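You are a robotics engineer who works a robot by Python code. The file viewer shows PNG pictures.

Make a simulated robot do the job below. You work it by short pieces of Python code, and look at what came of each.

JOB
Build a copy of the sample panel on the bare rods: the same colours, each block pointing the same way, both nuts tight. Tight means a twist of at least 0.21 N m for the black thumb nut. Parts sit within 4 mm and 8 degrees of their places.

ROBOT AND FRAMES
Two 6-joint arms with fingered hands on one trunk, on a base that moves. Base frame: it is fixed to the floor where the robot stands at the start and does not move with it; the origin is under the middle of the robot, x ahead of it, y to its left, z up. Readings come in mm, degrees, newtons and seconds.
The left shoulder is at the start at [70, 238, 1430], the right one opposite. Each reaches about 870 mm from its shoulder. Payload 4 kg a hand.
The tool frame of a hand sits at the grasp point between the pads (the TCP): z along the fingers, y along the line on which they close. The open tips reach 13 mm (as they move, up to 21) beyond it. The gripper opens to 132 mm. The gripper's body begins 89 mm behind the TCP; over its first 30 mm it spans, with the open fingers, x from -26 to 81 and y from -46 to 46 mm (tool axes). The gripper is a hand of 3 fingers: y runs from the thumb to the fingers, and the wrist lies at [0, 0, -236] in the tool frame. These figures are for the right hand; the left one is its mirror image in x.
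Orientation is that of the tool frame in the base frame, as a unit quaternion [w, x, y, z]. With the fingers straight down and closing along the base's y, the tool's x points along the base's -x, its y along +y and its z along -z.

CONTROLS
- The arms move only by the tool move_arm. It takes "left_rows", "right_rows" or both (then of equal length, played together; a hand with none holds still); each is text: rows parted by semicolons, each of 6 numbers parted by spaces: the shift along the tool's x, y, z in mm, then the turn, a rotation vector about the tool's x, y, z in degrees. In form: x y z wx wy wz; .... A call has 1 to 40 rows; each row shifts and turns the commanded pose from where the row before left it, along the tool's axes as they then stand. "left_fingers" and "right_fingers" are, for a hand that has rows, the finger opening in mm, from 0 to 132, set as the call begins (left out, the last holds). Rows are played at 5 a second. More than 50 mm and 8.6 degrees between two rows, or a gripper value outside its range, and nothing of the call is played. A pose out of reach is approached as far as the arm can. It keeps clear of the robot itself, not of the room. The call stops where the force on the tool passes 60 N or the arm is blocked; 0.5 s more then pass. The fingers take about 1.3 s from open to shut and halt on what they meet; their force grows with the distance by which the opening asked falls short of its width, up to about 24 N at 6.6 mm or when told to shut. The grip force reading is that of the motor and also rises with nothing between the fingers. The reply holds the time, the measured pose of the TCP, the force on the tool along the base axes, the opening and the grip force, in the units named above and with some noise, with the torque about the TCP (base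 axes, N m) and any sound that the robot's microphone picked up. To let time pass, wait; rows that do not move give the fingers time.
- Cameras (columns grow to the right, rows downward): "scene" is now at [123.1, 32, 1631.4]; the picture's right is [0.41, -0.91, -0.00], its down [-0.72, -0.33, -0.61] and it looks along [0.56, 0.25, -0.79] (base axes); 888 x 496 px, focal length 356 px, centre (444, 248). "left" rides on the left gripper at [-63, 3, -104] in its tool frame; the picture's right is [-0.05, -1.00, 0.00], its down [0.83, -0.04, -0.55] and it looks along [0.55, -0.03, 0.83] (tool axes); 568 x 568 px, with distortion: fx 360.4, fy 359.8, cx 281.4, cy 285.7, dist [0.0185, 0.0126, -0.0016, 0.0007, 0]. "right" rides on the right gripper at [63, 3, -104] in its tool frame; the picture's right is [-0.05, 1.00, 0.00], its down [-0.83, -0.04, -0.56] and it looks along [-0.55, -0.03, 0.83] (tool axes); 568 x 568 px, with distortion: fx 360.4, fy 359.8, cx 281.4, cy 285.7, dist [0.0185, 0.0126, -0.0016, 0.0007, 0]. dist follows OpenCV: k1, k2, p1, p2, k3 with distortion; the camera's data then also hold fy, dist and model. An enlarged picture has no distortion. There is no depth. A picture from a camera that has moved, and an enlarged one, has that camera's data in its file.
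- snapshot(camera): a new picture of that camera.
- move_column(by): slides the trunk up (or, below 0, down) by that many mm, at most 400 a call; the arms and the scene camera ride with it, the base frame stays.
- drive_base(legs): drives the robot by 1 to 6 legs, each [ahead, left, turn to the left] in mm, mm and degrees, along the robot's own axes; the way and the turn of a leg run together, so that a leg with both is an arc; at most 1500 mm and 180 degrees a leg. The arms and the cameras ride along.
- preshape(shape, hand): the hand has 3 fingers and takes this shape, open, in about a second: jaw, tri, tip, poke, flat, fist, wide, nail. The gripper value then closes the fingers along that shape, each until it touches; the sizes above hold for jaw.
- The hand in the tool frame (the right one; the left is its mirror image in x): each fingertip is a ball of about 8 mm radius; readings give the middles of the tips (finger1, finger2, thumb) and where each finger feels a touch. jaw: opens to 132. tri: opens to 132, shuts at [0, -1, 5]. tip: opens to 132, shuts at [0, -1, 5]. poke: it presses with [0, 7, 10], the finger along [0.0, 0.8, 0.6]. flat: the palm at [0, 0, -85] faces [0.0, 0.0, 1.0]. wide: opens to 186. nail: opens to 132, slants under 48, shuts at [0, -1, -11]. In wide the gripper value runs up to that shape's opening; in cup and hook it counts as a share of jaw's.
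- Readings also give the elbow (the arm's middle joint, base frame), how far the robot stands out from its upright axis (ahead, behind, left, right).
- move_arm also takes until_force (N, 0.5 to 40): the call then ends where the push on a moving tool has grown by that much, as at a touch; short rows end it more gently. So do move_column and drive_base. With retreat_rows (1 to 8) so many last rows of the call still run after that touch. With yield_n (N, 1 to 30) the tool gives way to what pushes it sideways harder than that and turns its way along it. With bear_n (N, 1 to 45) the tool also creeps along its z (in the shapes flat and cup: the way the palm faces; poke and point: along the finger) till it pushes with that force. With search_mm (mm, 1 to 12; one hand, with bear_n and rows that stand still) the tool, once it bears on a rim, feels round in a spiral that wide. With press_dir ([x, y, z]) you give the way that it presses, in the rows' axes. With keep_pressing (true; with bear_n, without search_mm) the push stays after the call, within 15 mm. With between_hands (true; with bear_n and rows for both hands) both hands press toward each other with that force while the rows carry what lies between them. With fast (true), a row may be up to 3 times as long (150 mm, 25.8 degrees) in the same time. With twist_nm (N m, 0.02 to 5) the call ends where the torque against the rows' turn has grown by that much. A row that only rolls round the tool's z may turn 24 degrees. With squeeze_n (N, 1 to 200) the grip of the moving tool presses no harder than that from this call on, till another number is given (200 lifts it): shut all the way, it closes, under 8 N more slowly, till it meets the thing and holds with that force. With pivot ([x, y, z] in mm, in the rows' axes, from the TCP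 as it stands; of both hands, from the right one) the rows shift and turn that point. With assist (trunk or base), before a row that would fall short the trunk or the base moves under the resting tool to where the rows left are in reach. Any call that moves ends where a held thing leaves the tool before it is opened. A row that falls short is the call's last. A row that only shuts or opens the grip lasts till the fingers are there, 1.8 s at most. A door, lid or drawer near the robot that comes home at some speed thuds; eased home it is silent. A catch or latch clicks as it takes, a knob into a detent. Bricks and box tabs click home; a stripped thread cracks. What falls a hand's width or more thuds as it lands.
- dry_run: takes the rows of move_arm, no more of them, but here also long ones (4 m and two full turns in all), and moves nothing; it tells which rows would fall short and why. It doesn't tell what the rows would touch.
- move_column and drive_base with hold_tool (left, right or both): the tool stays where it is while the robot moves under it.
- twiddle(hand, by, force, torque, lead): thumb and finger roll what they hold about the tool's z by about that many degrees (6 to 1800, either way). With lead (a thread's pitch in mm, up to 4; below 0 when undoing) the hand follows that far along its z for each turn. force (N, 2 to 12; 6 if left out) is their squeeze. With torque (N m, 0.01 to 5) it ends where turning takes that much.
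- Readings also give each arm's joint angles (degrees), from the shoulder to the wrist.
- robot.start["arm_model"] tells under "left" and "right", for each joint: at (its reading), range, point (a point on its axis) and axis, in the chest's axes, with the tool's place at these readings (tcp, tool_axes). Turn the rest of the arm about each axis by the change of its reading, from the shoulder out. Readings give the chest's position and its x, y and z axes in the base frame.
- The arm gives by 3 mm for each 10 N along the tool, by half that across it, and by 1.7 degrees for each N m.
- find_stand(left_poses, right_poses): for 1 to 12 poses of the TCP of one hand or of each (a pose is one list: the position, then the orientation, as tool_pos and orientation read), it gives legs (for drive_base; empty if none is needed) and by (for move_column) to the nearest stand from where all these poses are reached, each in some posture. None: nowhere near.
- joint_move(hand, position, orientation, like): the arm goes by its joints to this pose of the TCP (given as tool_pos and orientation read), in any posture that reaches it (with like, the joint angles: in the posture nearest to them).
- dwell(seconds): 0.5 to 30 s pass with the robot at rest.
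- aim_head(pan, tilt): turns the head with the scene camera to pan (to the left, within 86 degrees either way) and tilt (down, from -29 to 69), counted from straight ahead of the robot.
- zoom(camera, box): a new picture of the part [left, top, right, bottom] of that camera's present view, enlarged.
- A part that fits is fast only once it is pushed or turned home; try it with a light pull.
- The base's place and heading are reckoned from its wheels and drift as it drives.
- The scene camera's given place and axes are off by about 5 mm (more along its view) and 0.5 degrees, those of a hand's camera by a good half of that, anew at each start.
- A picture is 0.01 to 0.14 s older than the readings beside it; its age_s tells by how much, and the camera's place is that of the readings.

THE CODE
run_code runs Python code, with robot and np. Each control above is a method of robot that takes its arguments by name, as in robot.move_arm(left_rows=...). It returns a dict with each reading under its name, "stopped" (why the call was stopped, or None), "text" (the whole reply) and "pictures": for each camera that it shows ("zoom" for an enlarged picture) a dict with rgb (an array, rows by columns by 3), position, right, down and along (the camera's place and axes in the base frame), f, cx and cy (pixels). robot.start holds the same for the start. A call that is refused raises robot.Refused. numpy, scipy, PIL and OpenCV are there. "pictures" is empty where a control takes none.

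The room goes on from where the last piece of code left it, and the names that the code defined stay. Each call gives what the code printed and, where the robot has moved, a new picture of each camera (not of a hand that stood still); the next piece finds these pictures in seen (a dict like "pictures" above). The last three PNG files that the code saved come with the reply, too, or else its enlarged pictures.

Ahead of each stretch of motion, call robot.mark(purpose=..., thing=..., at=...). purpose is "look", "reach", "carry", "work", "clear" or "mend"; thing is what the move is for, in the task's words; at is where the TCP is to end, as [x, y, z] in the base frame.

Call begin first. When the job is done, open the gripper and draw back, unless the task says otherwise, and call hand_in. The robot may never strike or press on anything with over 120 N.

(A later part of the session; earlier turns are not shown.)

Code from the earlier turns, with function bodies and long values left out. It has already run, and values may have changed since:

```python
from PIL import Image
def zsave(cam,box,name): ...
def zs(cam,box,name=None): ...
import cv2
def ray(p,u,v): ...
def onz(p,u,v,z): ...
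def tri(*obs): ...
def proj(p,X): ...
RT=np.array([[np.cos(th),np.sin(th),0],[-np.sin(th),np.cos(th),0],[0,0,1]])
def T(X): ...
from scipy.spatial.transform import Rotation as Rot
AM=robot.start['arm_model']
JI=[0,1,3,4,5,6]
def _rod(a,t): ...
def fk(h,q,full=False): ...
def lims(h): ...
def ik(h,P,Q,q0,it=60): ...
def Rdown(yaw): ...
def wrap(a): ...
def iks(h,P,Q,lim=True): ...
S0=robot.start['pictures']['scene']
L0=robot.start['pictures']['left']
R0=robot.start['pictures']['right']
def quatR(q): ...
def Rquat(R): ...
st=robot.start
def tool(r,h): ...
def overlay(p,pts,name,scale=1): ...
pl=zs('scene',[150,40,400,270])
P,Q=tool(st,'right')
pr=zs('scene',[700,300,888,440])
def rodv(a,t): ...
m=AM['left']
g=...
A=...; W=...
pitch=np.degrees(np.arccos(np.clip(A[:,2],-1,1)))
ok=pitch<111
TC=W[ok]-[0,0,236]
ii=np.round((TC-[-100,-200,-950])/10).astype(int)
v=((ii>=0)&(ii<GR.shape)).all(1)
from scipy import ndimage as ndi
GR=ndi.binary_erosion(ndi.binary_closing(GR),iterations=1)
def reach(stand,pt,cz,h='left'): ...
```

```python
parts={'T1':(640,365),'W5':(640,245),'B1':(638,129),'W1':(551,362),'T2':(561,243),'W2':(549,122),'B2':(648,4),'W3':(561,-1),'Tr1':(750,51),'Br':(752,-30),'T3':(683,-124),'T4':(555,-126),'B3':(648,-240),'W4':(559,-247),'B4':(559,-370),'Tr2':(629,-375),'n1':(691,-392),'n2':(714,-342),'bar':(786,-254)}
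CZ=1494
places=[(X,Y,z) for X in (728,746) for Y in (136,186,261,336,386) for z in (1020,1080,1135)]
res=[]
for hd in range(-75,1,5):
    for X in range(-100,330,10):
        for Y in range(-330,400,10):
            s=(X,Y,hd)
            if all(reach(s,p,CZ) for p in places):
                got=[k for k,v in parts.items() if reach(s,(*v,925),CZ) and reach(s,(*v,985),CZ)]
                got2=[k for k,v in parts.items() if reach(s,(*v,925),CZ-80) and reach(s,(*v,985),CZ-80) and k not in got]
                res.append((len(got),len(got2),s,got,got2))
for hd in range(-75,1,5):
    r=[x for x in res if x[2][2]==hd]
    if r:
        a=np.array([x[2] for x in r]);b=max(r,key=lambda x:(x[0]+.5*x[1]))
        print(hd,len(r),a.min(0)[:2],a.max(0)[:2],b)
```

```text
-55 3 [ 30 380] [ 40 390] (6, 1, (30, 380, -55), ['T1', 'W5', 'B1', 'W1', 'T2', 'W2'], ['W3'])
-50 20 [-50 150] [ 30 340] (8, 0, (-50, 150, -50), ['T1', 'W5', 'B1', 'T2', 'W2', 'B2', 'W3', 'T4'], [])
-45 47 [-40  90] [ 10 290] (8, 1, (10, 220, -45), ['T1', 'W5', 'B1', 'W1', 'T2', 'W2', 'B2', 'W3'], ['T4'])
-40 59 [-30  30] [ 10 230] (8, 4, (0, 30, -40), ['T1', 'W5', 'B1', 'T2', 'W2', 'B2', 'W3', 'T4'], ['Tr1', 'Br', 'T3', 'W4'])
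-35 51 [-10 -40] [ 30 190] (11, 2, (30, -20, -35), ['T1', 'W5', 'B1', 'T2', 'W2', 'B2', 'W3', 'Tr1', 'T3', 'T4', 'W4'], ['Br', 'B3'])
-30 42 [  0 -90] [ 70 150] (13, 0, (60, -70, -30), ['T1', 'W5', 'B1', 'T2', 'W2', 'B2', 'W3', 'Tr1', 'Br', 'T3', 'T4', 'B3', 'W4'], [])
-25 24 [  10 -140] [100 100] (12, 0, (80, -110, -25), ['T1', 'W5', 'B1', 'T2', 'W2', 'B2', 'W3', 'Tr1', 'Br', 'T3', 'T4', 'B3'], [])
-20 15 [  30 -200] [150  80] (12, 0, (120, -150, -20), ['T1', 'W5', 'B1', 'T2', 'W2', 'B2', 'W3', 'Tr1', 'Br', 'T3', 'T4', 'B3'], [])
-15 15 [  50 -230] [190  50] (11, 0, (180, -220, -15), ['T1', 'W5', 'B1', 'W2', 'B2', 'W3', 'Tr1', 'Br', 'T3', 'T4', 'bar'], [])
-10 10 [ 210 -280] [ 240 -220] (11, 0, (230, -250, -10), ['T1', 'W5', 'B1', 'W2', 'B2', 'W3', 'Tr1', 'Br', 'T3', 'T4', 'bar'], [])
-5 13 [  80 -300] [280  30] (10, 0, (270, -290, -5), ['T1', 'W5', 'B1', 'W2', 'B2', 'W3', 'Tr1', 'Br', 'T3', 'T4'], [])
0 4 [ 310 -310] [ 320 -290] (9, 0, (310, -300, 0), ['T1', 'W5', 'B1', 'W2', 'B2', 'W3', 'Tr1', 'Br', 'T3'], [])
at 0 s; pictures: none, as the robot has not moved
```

```python
def qfor(stand,pt,yawT,cz=CZ,tilt=None,seed=(20,20,80,20,-100,0)):
    X,Y,hd=stand;c,s=np.cos(np.radians(hd)),np.sin(np.radians(hd))
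    dx,dy=pt[0]-X,pt[1]-Y
    Q=Rdown(yawT-hd)
    q,e=ik('left',np.array([c*dx+s*dy-2,-s*dx+c*dy+1,pt[2]-cz]),Q,list(seed[:5])+[wrap(yawT-hd)],80)
    return wrap(q),e
for stand in [(55,-60,-30),(40,-40,-33),(30,0,-35)]:
    print(stand)
    for Y in (136,186,261,336,386):
        for z in (1140,1010):
            q,e=qfor(stand,(737,Y,z),180);print('  rod',Y,z,q.round(0),round(e,1))
    for k,v in parts.items():
        q,e=qfor(stand,(*v,925),180);q2,e2=qfor(stand,(*v,1000),180);print('  ',k,q.round(0),round(e,1),q2.round(0),round(e2,1))
```

```text
(55, -60, -30)
  rod 136 1140 [  24.   44.   82.   42. -108. -156.] 0.0
  rod 136 1010 [  20.   36.   68.   33.  -92. -163.] 0.0
  rod 186 1140 [  19.   53.   81.   50. -104. -157.] 0.0
  rod 186 1010 [  17.   42.   66.   39.  -89. -166.] 0.0
  rod 261 1140 [  12.   64.   76.   62.  -95. -163.] 0.0
  rod 261 1010 [  14.   49.   60.   47.  -84. -173.] 0.0
  rod 336 1140 [   6.   71.   67.   70.  -89. -172.] 0.0
  rod 336 1010 [ 15.  54.  48.  52. -80. 177.] 0.0
  rod 386 1140 [  7.  72.  58.  71. -87. 179.] 0.0
  rod 386 1010 [ 22.  55.  34.  51. -77. 166.] 0.0
   T1 [ -11.   56.   58.   66.  -63. -179.] 0.0 [ -30.   76.   74.   86.  -57. -169.] 0.0
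   W5 [  -8.   48.   74.   50.  -72. -162.] 0.0 [ -16.   62.   88.   62.  -73. -152.] 0.0
   B1 [   1.   33.   80.   33.  -83. -155.] 0.0 [  -1.   41.   93.   41.  -91. -148.] 0.1
   W1 [ -43.   69.   80.   78.  -44. -163.] 0.0 [ -66.   98.   94.   93.  -24. -144.] 86.4
   T2 [ -27.   55.   92.   54.  -64. -148.] 0.0 [ -62.  106.  104.   83.  -27. -124.] 13.3
   W2 [ -16.   34.   99.   33.  -82. -145.] 0.0 [ -18.   46.  111.   43.  -87. -135.] 0.0
   B2 [  13.   15.   75.   15.  -88. -154.] 0.0 [  13.   19.   88.   18. -101. -151.] 0.0
   W3 [  -1.   12.   93.   12.  -92. -149.] 0.0 [  -1.   15.  106.   15. -105. -146.] 0.0
   Tr1 [  34.   21.   40.   18.  -77. -166.] 0.0 [  29.   24.   60.   21.  -92. -162.] 0.0
   Br [  43.   13.   28.   10.  -72. -162.] 0.0 [  36.   15.   53.   12.  -90. -159.] 0.0
   T3 [  33.    2.   47.    2.  -81. -152.] 0.0 [  31.    3.   65.    2.  -96. -151.] 0.0
   T4 [   9.   -6.   82.   -6.  -91. -149.] 0.0 [  10.   -8.   95.   -8. -104. -151.] 0.0
   B3 [  48.   -9.   20.   -6.  -69. -141.] 0.0 [  39.  -10.   51.   -8.  -90. -144.] 0.0
   W4 [  25.  -16.   57.  -15.  -83. -141.] 0.1 [  23.  -19.   73.  -18.  -97. -144.] 0.0
   B4 [  45.  -22.   24.  -16.  -71. -126.] 35.5 [  51.  -24.   24.  -15.  -78. -128.] 0.0
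   Tr2 [  53.  -17.   13.  -11.  -67. -128.] 76.7 [  57.  -18.   17.  -10.  -75. -129.] 45.2
   n1 [  58.  -14.    8.   -9.  -65. -130.] 121.6 [  61.  -16.   11.   -8.  -66. -132.] 70.3
   n2 [  59.  -10.    6.   -6.  -64. -135.] 103.4 [  63.  -11.    9.   -6.  -71. -135.] 71.4
   bar [  63.   -3.    0.   -1.  -62. -146.] 99.4 [  68.   -3.    0.   -1.  -68. -146.] 69.9
(40, -40, -33)
  rod 136 1140 [  24.   46.   81.   44. -107. -154.] 0.0
  rod 136 1010 [  21.   37.   66.   35.  -91. -162.] 0.0
  rod 186 1140 [  18.   55.   79.   52. -102. -156.] 0.0
  rod 186 1010 [  17.   43.   64.   41.  -88. -164.] 0.0
  rod 261 1140 [  10.   66.   75.   65.  -93. -161.] 0.0
  rod 261 1010 [  13.   51.   58.   49.  -83. -171.] 0.0
  rod 336 1140 [   2.   74.   66.   75.  -86. -170.] 0.0
  rod 336 1010 [ 14.  55.  47.  55. -79. 178.] 0.0
  rod 386 1140 [-47. 104.  57. 129. -58. 175.] 0.0
  rod 386 1010 [ 20.  57.  34.  54. -76. 167.] 0.0
   T1 [ -13.   57.   58.   68.  -62. -177.] 0.0 [ -36.   79.   74.   91.  -53. -167.] 0.0
   W5 [  -9.   49.   74.   52.  -71. -160.] 0.0 [ -18.   64.   87.   65.  -71. -150.] 0.0
   B1 [   1.   34.   79.   35.  -82. -153.] 0.0 [  -2.   43.   92.   43.  -90. -146.] 0.1
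   W1 [ -46.   71.   81.   80.  -42. -160.] 0.0 [ -65.   96.   95.   92.  -25. -141.] 97.5
   T2 [ -28.   56.   91.   55.  -62. -146.] 0.0 [ -51.   91.  102.   77.  -42. -128.] 19.0
   W2 [ -15.   35.   98.   34.  -81. -142.] 0.0 [ -18.   48.  110.   45.  -86. -132.] 0.0
   B2 [  14.   17.   72.   17.  -87. -152.] 0.0 [  14.   21.   86.   20. -100. -149.] 0.0
   W3 [  -0.   14.   91.   14.  -91. -147.] 0.0 [   1.   17.  104.   18. -104. -143.] 0.0
   Tr1 [  36.   22.   36.   19.  -75. -166.] 0.0 [  30.   26.   57.   22.  -90. -161.] 0.0
   Br [  52.   15.   11.   10.  -64. -163.] 0.5 [  38.   17.   49.   13.  -89. -158.] 0.0
   T3 [  36.    4.   42.    4.  -78. -150.] 0.0 [  33.    5.   61.    4.  -94. -149.] 0.0
   T4 [  11.   -4.   79.   -4.  -91. -146.] 0.1 [  12.   -5.   92.   -5. -104. -147.] 0.1
   B3 [  51.   -7.   14.   -4.  -65. -140.] 7.5 [  42.   -7.   45.   -5.  -87. -142.] 0.0
   W4 [  28.  -14.   53.  -12.  -82. -139.] 0.1 [  26.  -16.   69.  -14.  -96. -141.] 0.0
   B4 [  50.  -19.   17.  -14.  -69. -125.] 48.6 [  67.  -21.   -4.   -9.  -64. -123.] 8.6
   Tr2 [  55.  -15.   10.  -10.  -60. -129.] 69.3 [  60.  -16.   14.   -9.  -74. -128.] 55.2
   n1 [  60.  -12.    5.   -7.  -65. -129.] 132.1 [  64.  -12.    8.   -6.  -71. -130.] 100.9
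   n2 [  62.   -8.    3.   -5.  -63. -134.] 111.4 [  66.   -9.    6.   -4.  -70. -135.] 82.6
   bar [  63.   -1.    0.   -0.  -62. -146.] 108.5 [  69.   -1.    0.   -0.  -68. -146.] 79.4
(30, 0, -35)
  rod 136 1140 [  26.   43.   79.   40. -108. -153.] 0.0
  rod 136 1010 [  23.   35.   64.   32.  -91. -160.] 0.0
  rod 186 1140 [  21.   52.   79.   49. -104. -154.] 0.0
  rod 186 1010 [  19.   41.   64.   39.  -89. -162.] 0.0
  rod 261 1140 [  12.   64.   76.   62.  -95. -158.] 0.0
  rod 261 1010 [  14.   49.   60.   48.  -84. -168.] 0.0
  rod 336 1140 [   2.   74.   69.   75.  -86. -165.] 0.0
  rod 336 1010 [  12.   55.   51.   55.  -79. -177.] 0.0
  rod 386 1140 [ -42.  102.   62.  122.  -59. -178.] 0.0
  rod 386 1010 [ 15.  57.  41.  56. -77. 175.] 0.0
   T1 [ -14.   57.   63.   66.  -62. -171.] 0.0 [ -36.   79.   77.   89.  -52. -161.] 0.0
   W5 [  -7.   47.   75.   49.  -73. -157.] 0.0 [ -14.   60.   88.   61.  -75. -147.] 0.0
   B1 [   4.   31.   78.   32.  -83. -151.] 0.0 [   2.   39.   91.   39.  -92. -145.] 0.0
   W1 [ -45.   70.   84.   76.  -44. -153.] 0.0 [ -59.   86.   98.   81.  -32. -137.] 104.2
   T2 [ -25.   52.   92.   52.  -66. -143.] 0.0 [ -45.   85.  105.   71.  -48. -125.] 0.1
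   W2 [ -12.   31.   97.   30.  -84. -142.] 0.0 [ -14.   41.  109.   40.  -91. -133.] 0.0
   B2 [  18.   15.   68.   14.  -87. -151.] 0.0 [  17.   18.   82.   17. -100. -148.] 0.0
   W3 [   4.   11.   88.   11.  -92. -145.] 0.0 [   4.   13.  100.   14. -104. -143.] 0.0
   Tr1 [  41.   21.   27.   16.  -71. -164.] 0.0 [  34.   24.   53.   20.  -89. -159.] 0.0
   Br [  58.   13.    0.    8.  -59. -161.] 15.5 [  43.   15.   41.   11.  -85. -157.] 0.0
   T3 [  45.    3.   27.    3.  -72. -148.] 0.0 [  38.    4.   53.    3.  -91. -147.] 0.1
   T4 [  16.   -5.   73.   -5.  -89. -144.] 0.0 [  16.   -6.   86.   -6. -103. -145.] 0.1
   B3 [  57.   -6.    6.   -4.  -63. -137.] 33.8 [  54.   -7.   24.   -4.  -78. -138.] 0.1
   W4 [  37.  -13.   38.  -11.  -77. -134.] 0.0 [  33.  -15.   59.  -13.  -93. -137.] 0.0
   B4 [  52.  -18.   14.  -12.  -68. -122.] 76.1 [  56.  -20.   18.  -12.  -76. -123.] 42.1
   Tr2 [  57.  -14.    9.   -9.  -65. -125.] 109.7 [  61.  -15.   12.   -8.  -70. -127.] 71.2
   n1 [  62.  -11.    4.   -6.  -65. -127.] 156.4 [  66.  -12.    6.   -5.  -71. -127.] 127.9
   n2 [  63.   -8.    1.   -4.  -63. -132.] 133.8 [  67.   -8.    4.   -4.  -70. -133.] 106.1
   bar [  64.   -1.    0.   -0.  -62. -144.] 128.0 [  69.   -1.    0.   -0.  -68. -144.] 99.6
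at 0 s; pictures: none, as the robot has not moved
```

```python
def rotv(v,a,t):
    c,s_=np.cos(t)[...,None],np.sin(t)[...,None]
    return v*c+np.cross(a,v)*s_+a*(np.sum(v*a,-1))[...,None]*(1-c)
mL=AM['left'];AX={j:np.array(mL['axis'][j])/np.linalg.norm(mL['axis'][j]) for j in JI};PT={j:np.array(mL['point'][j]) for j in JI}
def fkv(q):
    n=len(q);P=np.tile(np.array(mL['tcp']),(n,1));Ys=np.tile(np.array(mL['tool_axes'][1]),(n,1));Zs=np.tile(np.array(mL['tool_axes'][2]),(n,1))
    for k in range(5,-1,-1):
        j=JI[k];t=np.radians(q[:,k]-mL['at'][j])
        P=rotv(P-PT[j],AX[j],t)+PT[j];Ys=rotv(Ys,AX[j],t);Zs=rotv(Zs,AX[j],t)
    return np.c_[P,200*Ys,200*Zs]
def ikv(tg,it=30):
    q=np.tile([15,25,80,25,-95,90.],(len(tg),1))
    for i in range(it):
        f=fkv(q);J=np.stack([(fkv(q+np.eye(6)[k]*.01)-f)/.01 for k in range(6)],2)
        e=tg-f;dq=np.linalg.solve(J.transpose(0,2,1)@J+.01*np.eye(6),(J.transpose(0,2,1)@e[...,None]))[...,0]
        q+=dq*np.minimum(1,12/np.abs(dq).max(1,keepdims=True).clip(1e-9))
    return q,np.linalg.norm(tg-fkv(q),axis=1)
xs=np.arange(150,721,10);ys=np.arange(0,801,10);ZL=[-570,-500,-485,-420,-375,-355]
TAB={}
for z in ZL:
    gx,gy=np.meshgrid(xs,ys,indexing='ij');n=gx.size
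    tg=np.c_[gx.ravel(),gy.ravel(),np.full(n,z),np.tile([0,200,0,0,0,-200],(n,1))]
    q,e=ikv(tg);good=(e<1)&(q[:,0]>-60)&(q[:,1]>-20)&(q[:,1]<78)&(q[:,2]>25)&(q[:,2]<140)&(q[:,4]>-112)
    TAB[z]=(q.reshape(*gx.shape,6),good.reshape(gx.shape))
def okv(SX,SY,hd,pt,z,yawT):
    c,s=np.cos(np.radians(hd)),np.sin(np.radians(hd));dx,dy=pt[0]-SX,pt[1]-SY
    i=np.round((c*dx+s*dy-150)/10).astype(int);j=np.round((-s*dx+c*dy)/10).astype(int)
    v=(i>=0)&(i<len(xs))&(j>=0)&(j<len(ys));i=i.clip(0,len(xs)-1);j=j.clip(0,len(ys)-1)
    q,g=TAB[z];o=v&g[i,j]
    if yawT is not None:
        j7=q[i,j,5]+(yawT-hd-90)-360
        o&=(j7>-169)
    return o
SX,SY=np.meshgrid(np.arange(-150,331,10),np.arange(-330,500,10),indexing='ij')
for hd in range(-70,-14,5):
    o=np.ones(SX.shape,bool)
    for Y,yw,zs_ in [(386,None,(-355,-485)),(361,180,(-355,-485)),(311,180,(-375,-485)),(261,180,(-375,-485)),(161,180,(-355,-485)),(136,None,(-355,-485))]:
        for z in zs_: o&=okv(SX,SY,hd,(737,Y),z,yw)
    if not o.any(): print(hd,'none');continue
    cov={k:okv(SX,SY,hd,v,-570,180 if k[0] in 'TWB' and k[1]!='r' and k!='B3' else None)&okv(SX,SY,hd,v,-500,None) for k,v in parts.items()}
    sc=sum(c.astype(int) for c in cov.values())*o
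    i=np.unravel_index(sc.argmax(),sc.shape);dist=ndi.distance_transform_edt(o)
    i2=np.unravel_index(dist.argmax(),sc.shape)
    print(hd,o.sum(),(SX[i],SY[i]),[k for k in cov if cov[k][i]],'| centre',(SX[i2],SY[i2]),dist.max().round(1),[k for k in cov if cov[k][i2]])
```

```text
-70 none
-65 none
-60 10 (np.int64(40), np.int64(440)) ['T1', 'W5', 'B1', 'W1', 'T2', 'W2'] | centre (np.int64(40), np.int64(440)) 1.0 ['T1', 'W5', 'B1', 'W1', 'T2', 'W2']
-55 22 (np.int64(10), np.int64(360)) ['T1', 'W5', 'B1', 'W1', 'T2', 'W2'] | centre (np.int64(60), np.int64(410)) 1.4 ['T1', 'W5', 'B1', 'W1', 'T2', 'W2']
-50 47 (np.int64(-20), np.int64(270)) ['T1', 'W5', 'B1', 'W1', 'T2', 'W2', 'W3'] | centre (np.int64(30), np.int64(330)) 2.0 ['T1', 'W5', 'B1', 'W1', 'T2', 'W2', 'W3']
-45 71 (np.int64(-20), np.int64(150)) ['T1', 'W5', 'B1', 'T2', 'W2', 'B2', 'W3', 'T4'] | centre (np.int64(0), np.int64(230)) 2.2 ['T1', 'W5', 'B1', 'W1', 'T2', 'W2', 'W3']
-40 68 (np.int64(-10), np.int64(160)) ['T1', 'W5', 'B1', 'W1', 'T2', 'W2', 'B2', 'W3'] | centre (np.int64(0), np.int64(190)) 2.2 ['T1', 'W5', 'B1', 'W1', 'T2', 'W2', 'W3']
-35 41 (np.int64(20), np.int64(120)) ['T1', 'W5', 'B1', 'W1', 'T2', 'W2', 'B2', 'W3', 'T4'] | centre (np.int64(20), np.int64(190)) 2.2 ['T1', 'W5', 'B1', 'W1', 'T2', 'W2', 'W3']
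-30 19 (np.int64(30), np.int64(140)) ['T1', 'W5', 'B1', 'W1', 'T2', 'W2', 'B2', 'W3'] | centre (np.int64(30), np.int64(170)) 1.4 ['T1', 'W5', 'B1', 'W1', 'T2', 'W2', 'W3']
-25 6 (np.int64(40), np.int64(190)) ['T1', 'W5', 'B1', 'W1', 'T2', 'W2'] | centre (np.int64(40), np.int64(190)) 1.0 ['T1', 'W5', 'B1', 'W1', 'T2', 'W2']
-20 none
-15 none
at 0 s; pictures: none, as the robot has not moved
```

```python
def Tinv(X): return RT.T@np.array(X,float)
last=robot.start
LOG=[]
def keep(r,tag=''):
    global last
    last=r;LOG.append((tag,r));return r
def brief(r):
    P,Q=tool(r,'left')
    print('t',r['time'],'stop',r['stopped'],'| T pos',T(P),'yaw',round(float(np.degrees(np.arctan2(*(RT@Q[:,1])[1::-1]))),2),'z',(RT@Q[:,2]*57.3),'F',RT@np.array(r['left_ft_force']),'tq',r['left_torque'],'gap',r['left_finger_gap'],r['left_grip_force'],'q',r['left_joint angles'],'cz',r['chest position'][2])
def standT(r=None):
    x,y,h=(r or last)['robot x, y, heading'];p=T([x,y,0]);return np.array([p[0],p[1],h-19.7])
def leg_to(s,frm=None):
    x,y,h=frm if frm is not None else standT();t=np.radians(s[2]-h);a=np.radians(h)+t/2
    d=np.array([s[0]-x,s[1]-y]);k=np.sinc(t/2/np.pi)
    return [float((np.cos(a)*d[0]+np.sin(a)*d[1])/k),float((-np.sin(a)*d[0]+np.cos(a)*d[1])/k),float(np.degrees(t))]
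for stand in [(15,160,-37),(20,150,-38),(10,170,-40)]:
    print(stand)
    for Y in (136,161,261,311,361,386):
        print('  rod',Y,*[qfor(stand,(737,Y,z),180)[0].round(0) for z in (1140,1010)])
    for k in ['T1','W5','B1','W1','T2','W2','B2']:
        v=parts[k];print('  ',k,*[(lambda a:(a[0].round(0),round(float(a[1]))))(qfor(stand,(*v,z),180)) for z in (925,1000,1080,1140)])
```

```text
(15, 160, -37)
  rod 136 [  42.   22.   67.   17. -110. -152.] [  39.   19.   48.   15.  -89. -155.]
  rod 161 [  39.   26.   69.   21. -111. -152.] [  36.   22.   52.   17.  -90. -156.]
  rod 261 [  30.   41.   76.   37. -109. -153.] [  27.   33.   60.   29.  -91. -159.]
  rod 311 [  24.   49.   76.   45. -105. -154.] [  22.   39.   60.   36.  -89. -161.]
  rod 361 [  19.   57.   75.   54. -100. -155.] [  19.   45.   59.   42.  -86. -164.]
  rod 386 [  16.   61.   74.   58.  -98. -157.] [  17.   48.   58.   45.  -85. -166.]
   T1 (array([  -3.,   44.,   74.,   46.,  -75., -155.]), 0) (array([  -9.,   56.,   87.,   56.,  -79., -146.]), 0) (array([ -18.,   76.,   97.,   74.,  -73., -136.]), 0) (array([ -24.,   95.,  102.,   90.,  -66., -130.]), 37)
   W5 (array([   9.,   28.,   74.,   28.,  -84., -151.]), 0) (array([   7.,   34.,   87.,   34.,  -95., -145.]), 0) (array([   9.,   42.,   97.,   43., -104., -138.]), 0) (array([  12.,   47.,  102.,   49., -110., -134.]), 0)
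   B1 (array([  20.,   14.,   65.,   13.,  -86., -149.]), 0) (array([  19.,   16.,   79.,   15.,  -99., -146.]), 0) (array([  22.,   19.,   89.,   19., -112., -143.]), 0) (array([  26.,   20.,   94.,   21., -121., -141.]), 0)
   W1 (array([ -23.,   49.,   94.,   48.,  -70., -140.]), 0) (array([ -34.,   72.,  106.,   63.,  -62., -125.]), 0) (array([ -36.,   89.,  115.,   74.,  -59., -114.]), 49) (array([ -26.,   89.,  121.,   77.,  -71., -111.]), 84)
   T2 (array([  -5.,   28.,   92.,   28.,  -86., -142.]), 0) (array([  -6.,   36.,  104.,   35.,  -95., -135.]), 0) (array([  -5.,   46.,  114.,   47., -102., -125.]), 0) (array([  -2.,   55.,  119.,   58., -105., -118.]), 0)
   W2 (array([   6.,    8.,   85.,    8.,  -92., -144.]), 0) (array([   7.,   10.,   98.,   11., -105., -142.]), 0) (array([  11.,   12.,  108.,   14., -118., -139.]), 0) (array([  16.,   14.,  113.,   17., -128., -136.]), 0)
   B2 (array([  41.,    2.,   34.,    1.,  -75., -145.]), 0) (array([  36.,    2.,   56.,    2.,  -92., -144.]), 0) (array([  37.,    2.,   69.,    2., -106., -144.]), 0) (array([  40.,    3.,   74.,    2., -115., -144.]), 0)
(20, 150, -38)
  rod 136 [  39.   25.   71.   21. -111. -151.] [  35.   21.   54.   17.  -91. -154.]
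  rod 161 [  36.   29.   73.   25. -111. -151.] [  33.   24.   57.   20.  -92. -155.]
  rod 261 [  26.   45.   78.   42. -107. -151.] [  23.   37.   63.   33.  -90. -158.]
  rod 311 [  20.   54.   79.   51. -103. -151.] [  18.   43.   63.   40.  -88. -160.]
  rod 361 [  12.   62.   77.   60.  -96. -153.] [  14.   48.   62.   47.  -85. -163.]
  rod 386 [   8.   67.   76.   65.  -93. -155.] [  12.   51.   60.   50.  -83. -165.]
   T1 (array([  -8.,   47.,   75.,   49.,  -73., -153.]), 0) (array([ -15.,   61.,   88.,   61.,  -74., -143.]), 0) (array([ -33.,   92.,   98.,   87.,  -57., -132.]), 22) (array([ -25.,   95.,  104.,   90.,  -65., -128.]), 63)
   W5 (array([   5.,   31.,   76.,   31.,  -83., -149.]), 0) (array([   3.,   38.,   89.,   38.,  -93., -143.]), 0) (array([   4.,   47.,   99.,   48., -100., -135.]), 0) (array([   7.,   54.,  104.,   56., -105., -130.]), 0)
   B1 (array([  17.,   16.,   69.,   15.,  -87., -148.]), 0) (array([  16.,   19.,   82.,   18.,  -99., -144.]), 0) (array([  19.,   22.,   93.,   23., -112., -141.]), 0) (array([  24.,   24.,   98.,   26., -121., -138.]), 0)
   W1 (array([ -27.,   53.,   95.,   51.,  -66., -138.]), 0) (array([ -47.,   86.,  107.,   70.,  -47., -119.]), 4) (array([ -37.,   84.,  118.,   73.,  -61., -115.]), 99) (array([ -28.,   89.,  122.,   76.,  -71., -110.]), 99)
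   T2 (array([  -9.,   31.,   94.,   31.,  -84., -140.]), 0) (array([ -11.,   40.,  106.,   40.,  -92., -132.]), 0) (array([ -10.,   54.,  116.,   53.,  -95., -121.]), 0) (array([ -10.,   69.,  121.,   67.,  -92., -113.]), 0)
   W2 (array([   3.,   11.,   88.,   11.,  -92., -142.]), 0) (array([   4.,   13.,  101.,   14., -105., -139.]), 0) (array([   8.,   16.,  111.,   18., -118., -136.]), 0) (array([  13.,   19.,  116.,   23., -128., -132.]), 0)
   B2 (array([  36.,    4.,   42.,    3.,  -79., -145.]), 0) (array([  33.,    4.,   61.,    3.,  -94., -144.]), 0) (array([  34.,    5.,   73.,    4., -108., -143.]), 0) (array([  38.,    5.,   79.,    4., -117., -143.]), 0)
(10, 170, -40)
  rod 136 [  40.   26.   68.   21. -110. -150.] [  38.   22.   50.   17.  -90. -154.]
  rod 161 [  38.   30.   70.   25. -110. -150.] [  35.   25.   53.   20.  -90. -155.]
  rod 261 [  27.   45.   76.   41. -107. -150.] [  24.   37.   61.   33.  -90. -157.]
  rod 311 [  20.   54.   77.   51. -102. -151.] [  19.   43.   61.   40.  -88. -159.]
  rod 361 [  13.   62.   76.   60.  -96. -152.] [  15.   49.   60.   47.  -85. -162.]
  rod 386 [   8.   67.   75.   66.  -93. -154.] [  13.   51.   59.   50.  -83. -164.]
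   T1 (array([  -7.,   47.,   74.,   50.,  -73., -152.]), 0) (array([ -15.,   61.,   88.,   62.,  -74., -142.]), 0) (array([ -17.,   74.,   97.,   73.,  -76., -134.]), 13) (array([ -26.,   96.,  103.,   91.,  -65., -126.]), 61)
   W5 (array([   6.,   31.,   74.,   31.,  -83., -148.]), 0) (array([   4.,   38.,   88.,   38.,  -92., -142.]), 0) (array([   5.,   47.,   97.,   48., -100., -134.]), 0) (array([   8.,   53.,  102.,   55., -105., -130.]), 0)
   B1 (array([  19.,   17.,   66.,   16.,  -86., -147.]), 0) (array([  18.,   20.,   80.,   19.,  -99., -143.]), 0) (array([  21.,   23.,   90.,   23., -111., -140.]), 0) (array([  25.,   25.,   95.,   26., -120., -138.]), 0)
   W1 (array([ -27.,   52.,   94.,   51.,  -66., -136.]), 0) (array([ -49.,   90.,  107.,   71.,  -43., -115.]), 0) (array([ -25.,   73.,  117.,   69.,  -78., -117.]), 79) (array([ -27.,   89.,  121.,   77.,  -71., -108.]), 94)
   T2 (array([  -8.,   31.,   92.,   31.,  -84., -139.]), 0) (array([  -9.,   40.,  105.,   40.,  -92., -131.]), 0) (array([  -9.,   53.,  115.,   53.,  -96., -120.]), 0) (array([  -8.,   66.,  120.,   66.,  -95., -113.]), 0)
   W2 (array([   5.,   11.,   86.,   11.,  -91., -141.]), 0) (array([   6.,   14.,   99.,   14., -104., -138.]), 0) (array([  10.,   17.,  108.,   19., -117., -134.]), 0) (array([  15.,   19.,  113.,   23., -127., -131.]), 0)
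   B2 (array([  40.,    4.,   35.,    4.,  -76., -144.]), 0) (array([  35.,    5.,   57.,    4.,  -93., -143.]), 0) (array([  37.,    6.,   69.,    5., -106., -142.]), 0) (array([  40.,    6.,   75.,    5., -115., -142.]), 0)
at 0 s; pictures: none, as the robot has not moved
```

```python
SA=(12,165,-37)
robot.mark(purpose='reach',thing='brown block',at=Tinv([600,150,1060]).tolist())
r=keep(robot.move_column(by=64));print(r['chest position'],r['trunk travel left (down, up)'])
leg=leg_to(SA);print(leg)
r=keep(robot.drive_base(legs=[leg]));print(r['text']);print(standT())
```

```text
[3.7, 1.0, 1493.8] [-939.0, 1.0]
[-69.63343706762056, 150.49031670770233, -17.0]
time: 3.4
left_tool_pos: [342.2, 387.3, 1338.2]
left_orientation: [-0.001, 0.144, 0.99, -0.001]
left_ft_force: [0.2, -0.4, -0.5]
left_torque: [-0.05, 0.05, 0.01]
left_finger_gap: 131.8
left_grip_force: 0.0
left_shape: jaw
left_fingertips: [[-12.7, 74.0, 5.2], [11.6, 73.8, 5.4], [-0.3, -74.9, 4.2]]
left_joint angles: [13.6, 105.2, 0.0, 141.7, -69.9, 86.9, -40.7]
left_elbow: [187.3, 661.2, 1580.7]
right_tool_pos: [244.0, -300.8, 1225.1]
right_orientation: [-0.001, 0.143, 0.99, -0.002]
right_ft_force: [0.2, 0.1, 0.2]
right_torque: [-0.02, -0.03, 0.0]
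right_finger_gap: 131.7
right_grip_force: 0.0
right_shape: jaw
right_fingertips: [[11.9, 73.3, 5.1], [-12.3, 74.2, 5.5], [0.2, -74.6, 3.3]]
right_joint angles: [-28.1, 136.7, 0.0, 121.7, -63.6, 42.5, 122.1]
right_elbow: [21.2, -337.3, 1682.7]
trunk travel left (down, up): [-939.0, 1.0]
robot x, y, heading: [-48.6, 157.7, -16.7]
stands out: [467.0, 257.0, 626.0, 532.0]
chest position: [-44.7, 164.5, 1492.3]
chest axes: [[0.9586, -0.2848, -0.0011], [0.2848, 0.9586, -0.0019], [0.0015, 0.0015, 1.0]]
head pan, tilt: [24.3, 52.3]
[  7.4 164.9 -36.4]
at 3 s; pictures: scene, right, left
```

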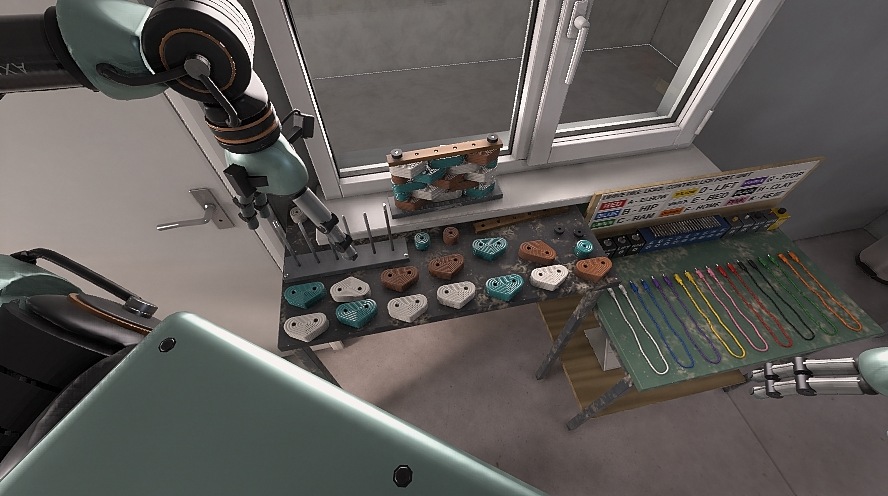

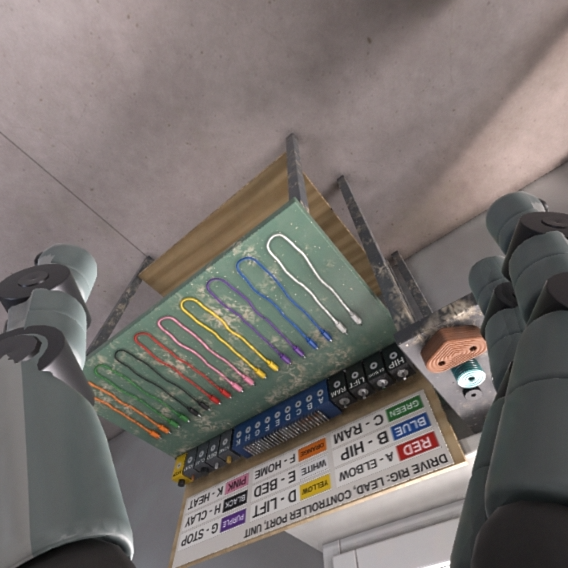

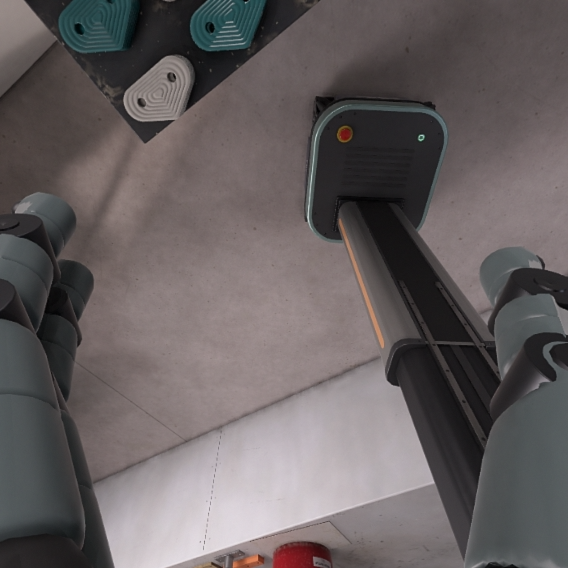

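```python
S1=seen['scene'];L1=seen['left'];R1=seen['right']
y1=zs('scene',[375,125,520,225],'a.png')
y2=zs('scene',[270,195,470,350],'b.png')
y3=zs('scene',[440,195,630,310],'c.png')
yl=zs('left',[40,0,300,160])
def chest(r=None):
    r=r or last
    return np.array(r['chest position'],float),np.array(r['chest axes'],float).T
def qnow(r=None): return np.array([(r or last)['left_joint angles'][j] for j in JI])
def fkT(q,r=None):
    c,C=chest(r);P,Q=fk('left',q);return RT@(c+C@P),RT@C@Q
def ikT(PT_,QT,q0=None,r=None,dz=0):
    c,C=chest(r);c=c+[0,0,dz]
    return ik('left',C.T@(RT.T@np.array(PT_,float)-c),C.T@RT.T@QT,qnow(r) if q0 is None else q0,80)
def toolT(r=None):
    P,Q=tool(r or last,'left');return RT@P,RT@Q
print(fkT(qnow())[0],toolT()[0])
qg,e=ikT([630,215,1130],Rdown(180),[15,30,90,30,-100,-145]);print(qg,e)
for s in np.linspace(0,1,9):
    P,Q=fkT(qnow()*(1-s)+qg*s);print(P,Q[:,2]*10)
```

```text
[ 450.7  252.8 1337.8] [ 452.7  249.3 1338.2]
[  17.7   34.   100.5   36.4 -116.3 -137.3] 0.00025890103138422906
[ 450.7  252.8 1337.8] [ -0.  -0. -10.]
[ 431.8  121.4 1384.5] [-2.1 -5.8 -7.8]
[ 467.4   42.1 1495. ] [-1.9 -9.4 -2.7]
[ 567.7   41.  1595.8] [ 1.1 -9.7  2.3]
[ 700.6  101.4 1615.8] [ 5.6 -7.1  4.2]
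[ 806.8  177.4 1529.4] [ 9.1 -3.8  1.9]
[ 832.8  225.3 1371.9] [ 9.4 -1.3 -3.2]
[ 762.8  231.1 1217. ] [ 5.9 -0.4 -8.1]
[ 630.1  215.  1129.9] [  0.  -0. -10.]
at 3 s; pictures: a.png, b.png, c.png
```

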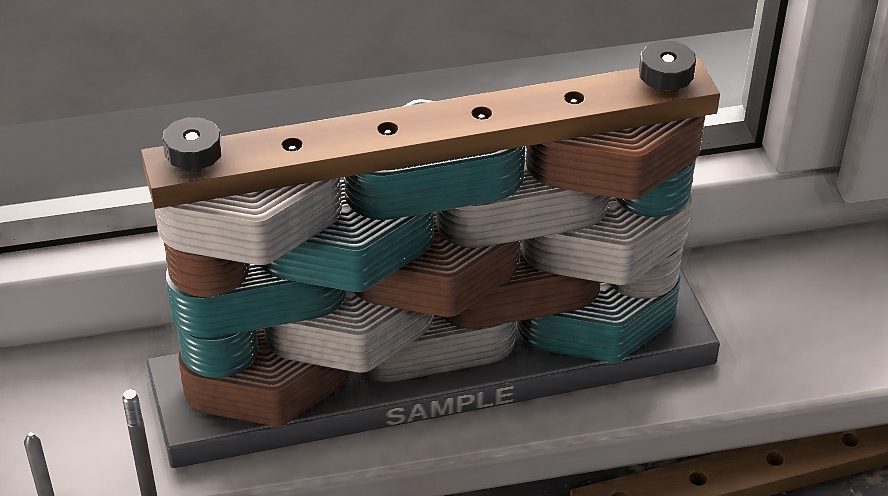

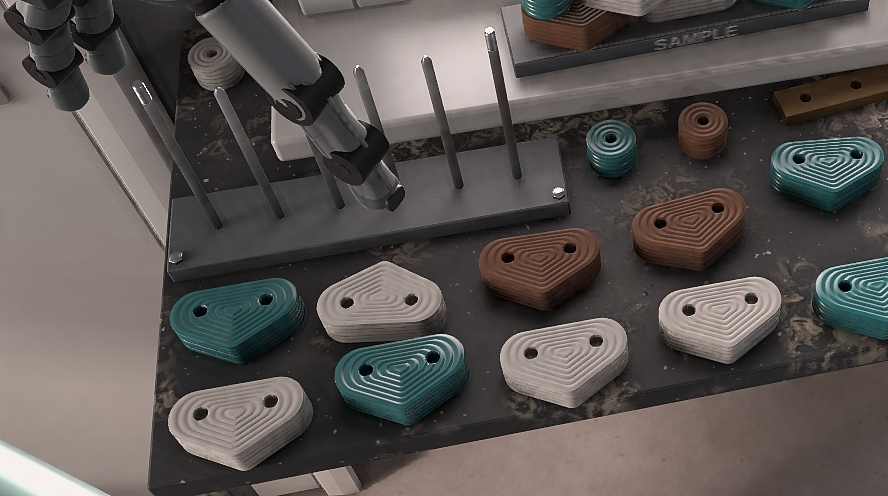

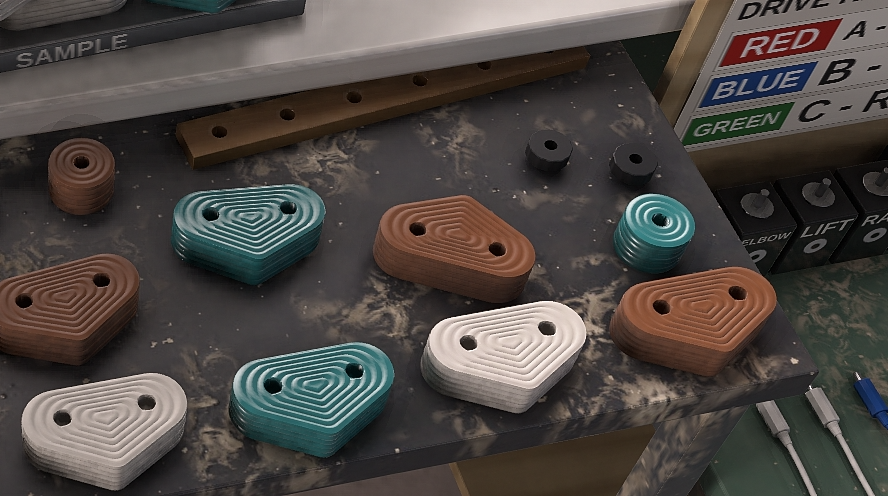

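```python
def Rtilt(yaw,tilt,dirn=0):
    # vertical hand at yaw, then fingers leaned by tilt toward heading dirn (table frame)
    a=np.array([np.sin(np.radians(dirn)),-np.cos(np.radians(dirn)),0])
    return Rot.from_rotvec(a*np.radians(tilt)).as_matrix()@Rdown(yaw)
Pg=np.array([570,260,1170.]);Qg=Rtilt(180,18)
qg,e=ikT(Pg,Qg,[10,40,110,40,-95,-135]);print(qg,e,Qg[:,2])
like=[float(x) for x in (qg[0],qg[1],0,qg[2],qg[3],qg[4],qg[5])]
robot.mark(purpose='reach',thing='brown block',at=Tinv(Pg).tolist())
try:
    r=keep(robot.joint_move(hand='left',position=Tinv(Pg).tolist(),orientation=Rquat(RT.T@Qg),like=like));brief(r);print(r['text'][:300])
except robot.Refused as ex: print('refused',ex)
```

```text
[ -10.8   69.5  132.5   50.1  -90.8 -105.2] 0.020980605168001158 [ 0.3  0.  -1. ]
t 10.6 stop None | T pos [ 570.5  257.8 1168.7] yaw 179.92 z [ 17.7   0.  -54.5] F [ 0.2 -0.2  0. ] tq [-0.02, -0.01, 0.03] gap 131.8 0.1 q [-12.7, 73.0, 0.0, 132.5, 51.4, -87.4, -103.4] cz 1494.1
time: 10.6
left_tool_pos: [450.2, 435.0, 1168.7]
left_orientation: [-0.128, 0.807, -0.569, 0.09]
left_ft_force: [0.2, -0.1, 0.0]
left_torque: [-0.02, -0.01, 0.03]
left_finger_gap: 131.8
left_grip_force: 0.1
left_shape: jaw
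left_fingertips: [[-12.7, 74.0, 5.2], [11.6, 73.8, 5.4], [-0.3, -74.9, 4.2]]
at 11 s; pictures: scene, left
```

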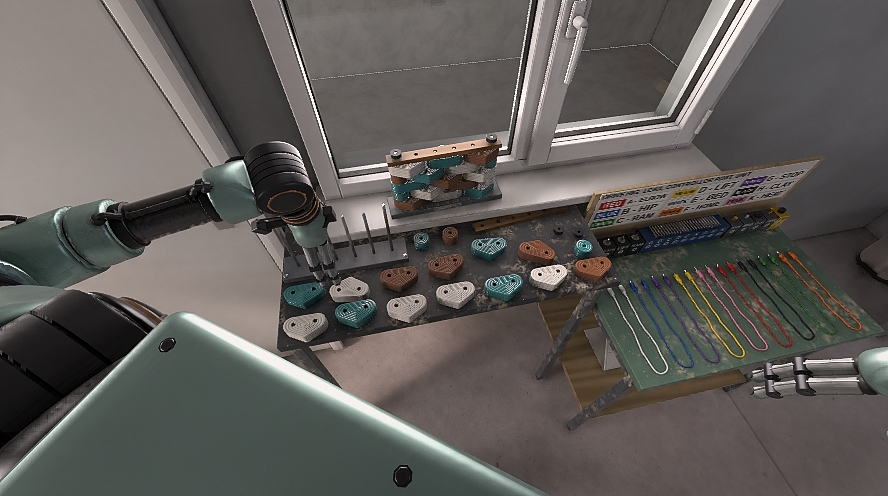

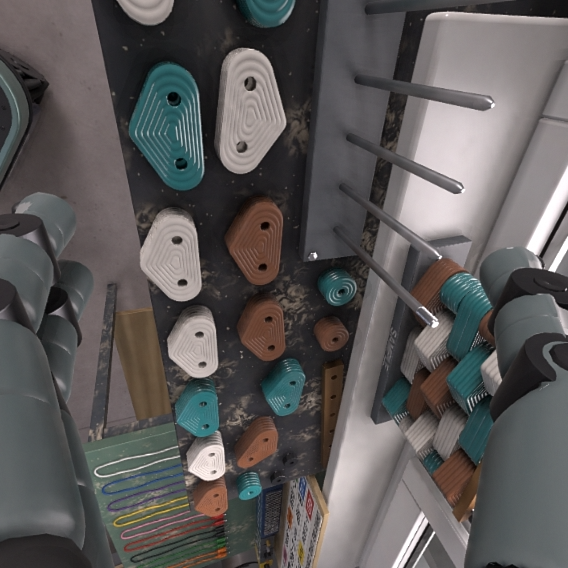

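```python
def zT(X,half=47,cam='left',ref=None):
    ref=ref or seen[cam]
    u,v=proj(ref,Tinv(X))[0]
    W,H=(568,568) if cam!='scene' else (888,496)
    hx=half*W/H
    u=min(max(u,hx),W-hx);v=min(max(v,half),H-half)
    return zs(cam,[float(u-hx),float(v-half),float(u+hx),float(v+half)])
def mosaic(ps,name,n=3):
    ims=[p['rgb'] if isinstance(p,dict) else p for p in ps]
    while len(ims)%n: ims.append(np.zeros_like(ims[0]))
    Image.fromarray(np.vstack([np.hstack(ims[i:i+n]) for i in range(0,len(ims),n)])).save(name)
def grabtiles(cam='left',n=4):
    out=[];s=568/n
    for i in range(n):
        for j in range(n):
            out.append(zs(cam,[max(0,j*s-10),max(0,i*s-10),min(568,(j+1)*s+10),min(568,(i+1)*s+10)]))
    return out
V={}
V['v1']=dict(r=last,full=seen['left'],tiles=grabtiles())
mosaic([zs('left',b) for b in ([200,40,340,180],[120,55,260,195],[185,170,325,310],[400,70,540,210],[340,210,480,350],[290,60,470,240])],'a.png')
print(robot.dwell.__doc__)
```

```text
None
at 11 s; pictures: a.png
```

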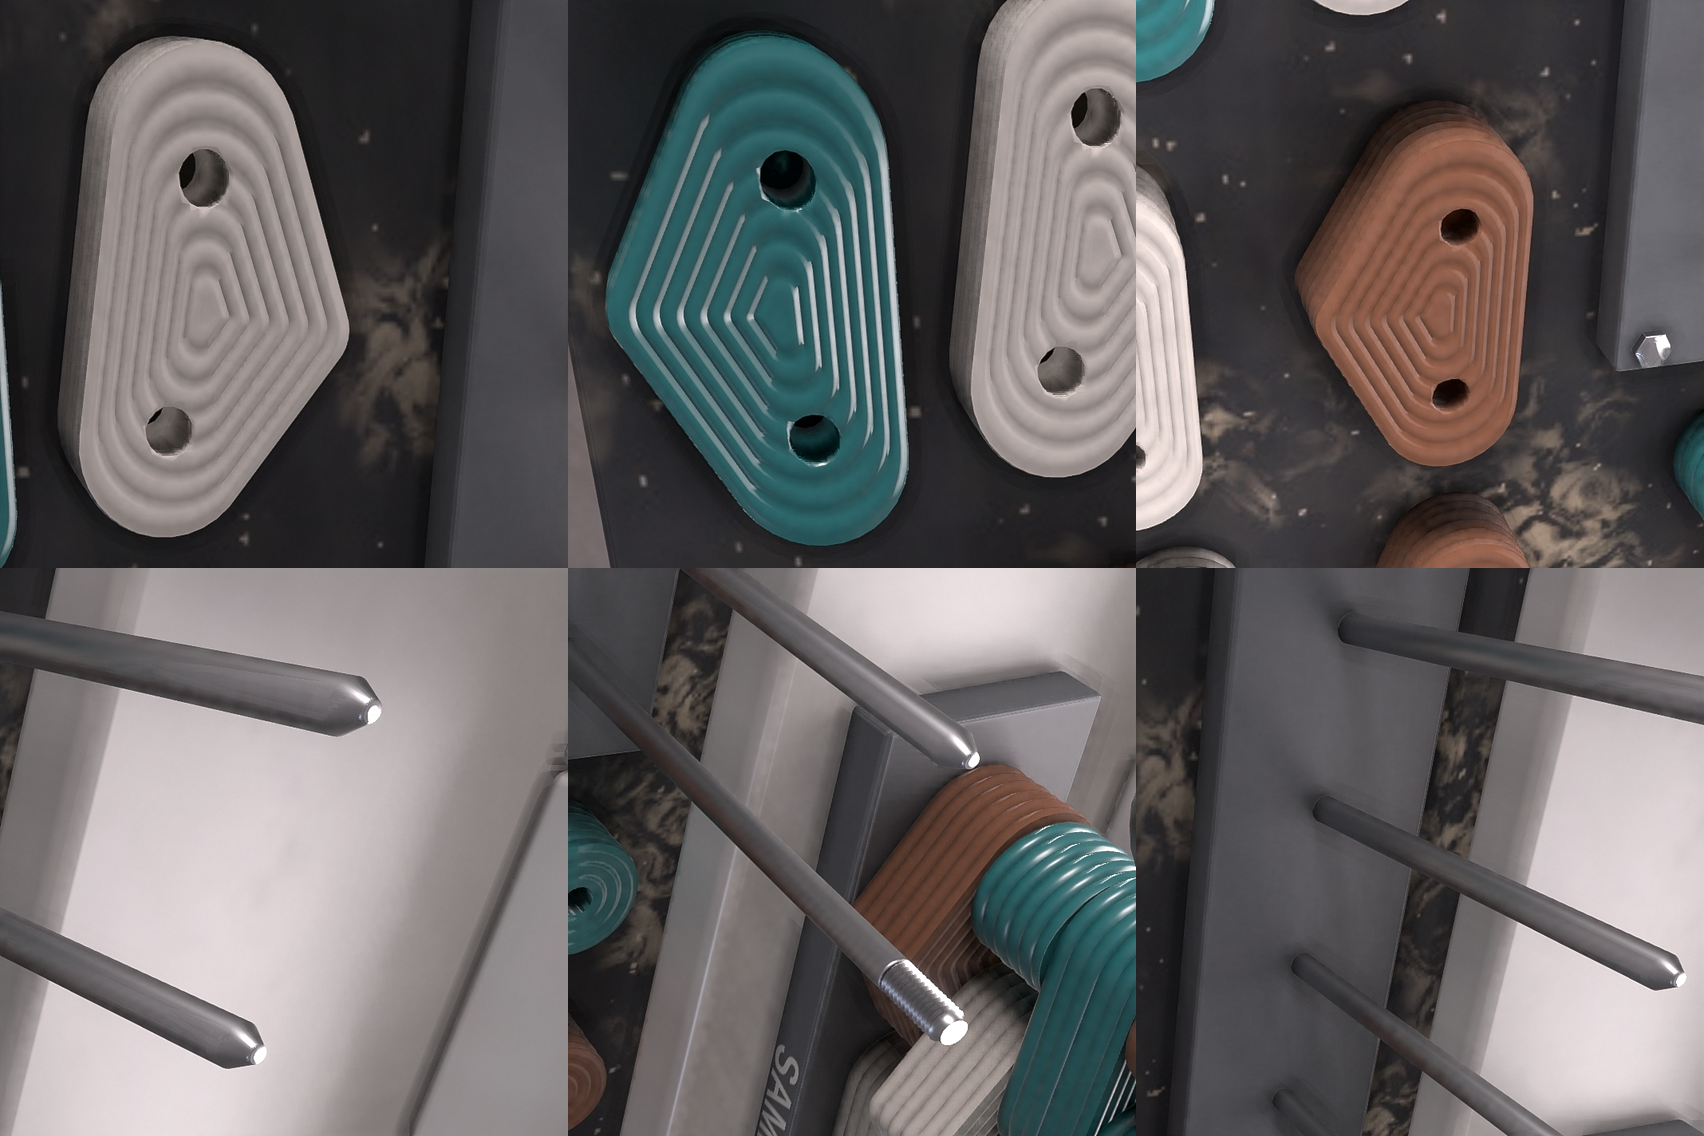

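```python
FH=1260.;NH=2040
def compose(tiles):
    im=np.zeros((NH,NH,3),np.float32);w=np.zeros((NH,NH),np.float32)
    for t in tiles:
        k=FH/t['f'];M=np.array([[k,0,NH/2-k*t['cx']],[0,k,NH/2-k*t['cy']]])
        h_,w_=t['rgb'].shape[:2]
        wy=np.minimum(np.arange(h_)+1,h_-np.arange(h_)).clip(0,40);wx=np.minimum(np.arange(w_)+1,w_-np.arange(w_)).clip(0,40)
        ww=cv2.warpAffine((np.outer(wy,wx)**2).astype(np.float32),M,(NH,NH))
        im+=cv2.warpAffine(t['rgb'].astype(np.float32),M,(NH,NH),borderMode=cv2.BORDER_REPLICATE)*ww[...,None];w+=ww
    im=(im/np.maximum(w,1e-6)[...,None]).clip(0,255).astype(np.uint8)
    C=np.mean([np.stack([t['right'],t['down'],t['along']],1) for t in tiles],0);U,_,Vt=np.linalg.svd(C);C=U@Vt
    pos=np.mean([t['position'] for t in tiles],0)
    return dict(rgb=im,c=RT@pos,C=RT@C,sd=np.std([t['position'] for t in tiles],0))
V['v1'].update(compose(V['v1']['tiles']));print(V['v1']['c'],V['v1']['sd'],[ (t['f'],t['cx'],t['cy']) for t in V['v1']['tiles'][:5]])
CAL=np.zeros(6)   # mount correction in camera axes: shift mm, rotvec deg
def camof(v,cal=None):
    cal=CAL if cal is None else cal
    c=v['c']+v['C']@cal[:3];C=v['C']@Rot.from_rotvec(np.radians(cal[3:])).as_matrix()
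    return c,C
def vproj(v,X,cal=None):
    c,C=camof(v,cal);x=(np.atleast_2d(X)-c)@C;return x[:,:2]/x[:,2:]*FH+NH/2
def vray(v,uv,cal=None):
    c,C=camof(v,cal);d=C@np.array([(uv[0]-NH/2)/FH,(uv[1]-NH/2)/FH,1]);return c,d/np.linalg.norm(d)
def vonz(v,uv,z):
    c,d=vray(v,uv);return c+d*(z-c[2])/d[2]
def ortho(v,X,half,res=0.1,Rm=np.eye(3)):
    # picture rectified onto the level plane through X; up = +X(table), left = +Y
    n=int(round(2*half/res))+1;a=(np.arange(n)-(n-1)/2)*res
    gi,gj=np.meshgrid(a,a,indexing='ij')
    pts=np.array(X,float)+np.c_[-gi.ravel(),-gj.ravel(),np.zeros(n*n)]@Rm.T
    uv=vproj(v,pts).astype(np.float32).reshape(n,n,2)
    return cv2.remap(v['rgb'],uv[...,0],uv[...,1],cv2.INTER_LINEAR)
o=ortho(V['v1'],[680,200,935],230,0.4);Image.fromarray(o).save('a.png')
Image.fromarray(V['v1']['rgb']).resize((1360,1360),Image.LANCZOS).save('b.png')
```

```text
[ 536.8  322.  1265.9] [0. 0. 0.] [(1370.9, 1050.2, 1064.7), (1272.2, 523.6, 1004.0), (1274.7, 26.1, 1005.9), (1376.0, -501.6, 1066.2), (1270.3, 999.5, 537.7)]
at 11 s; pictures: a.png, b.png
```

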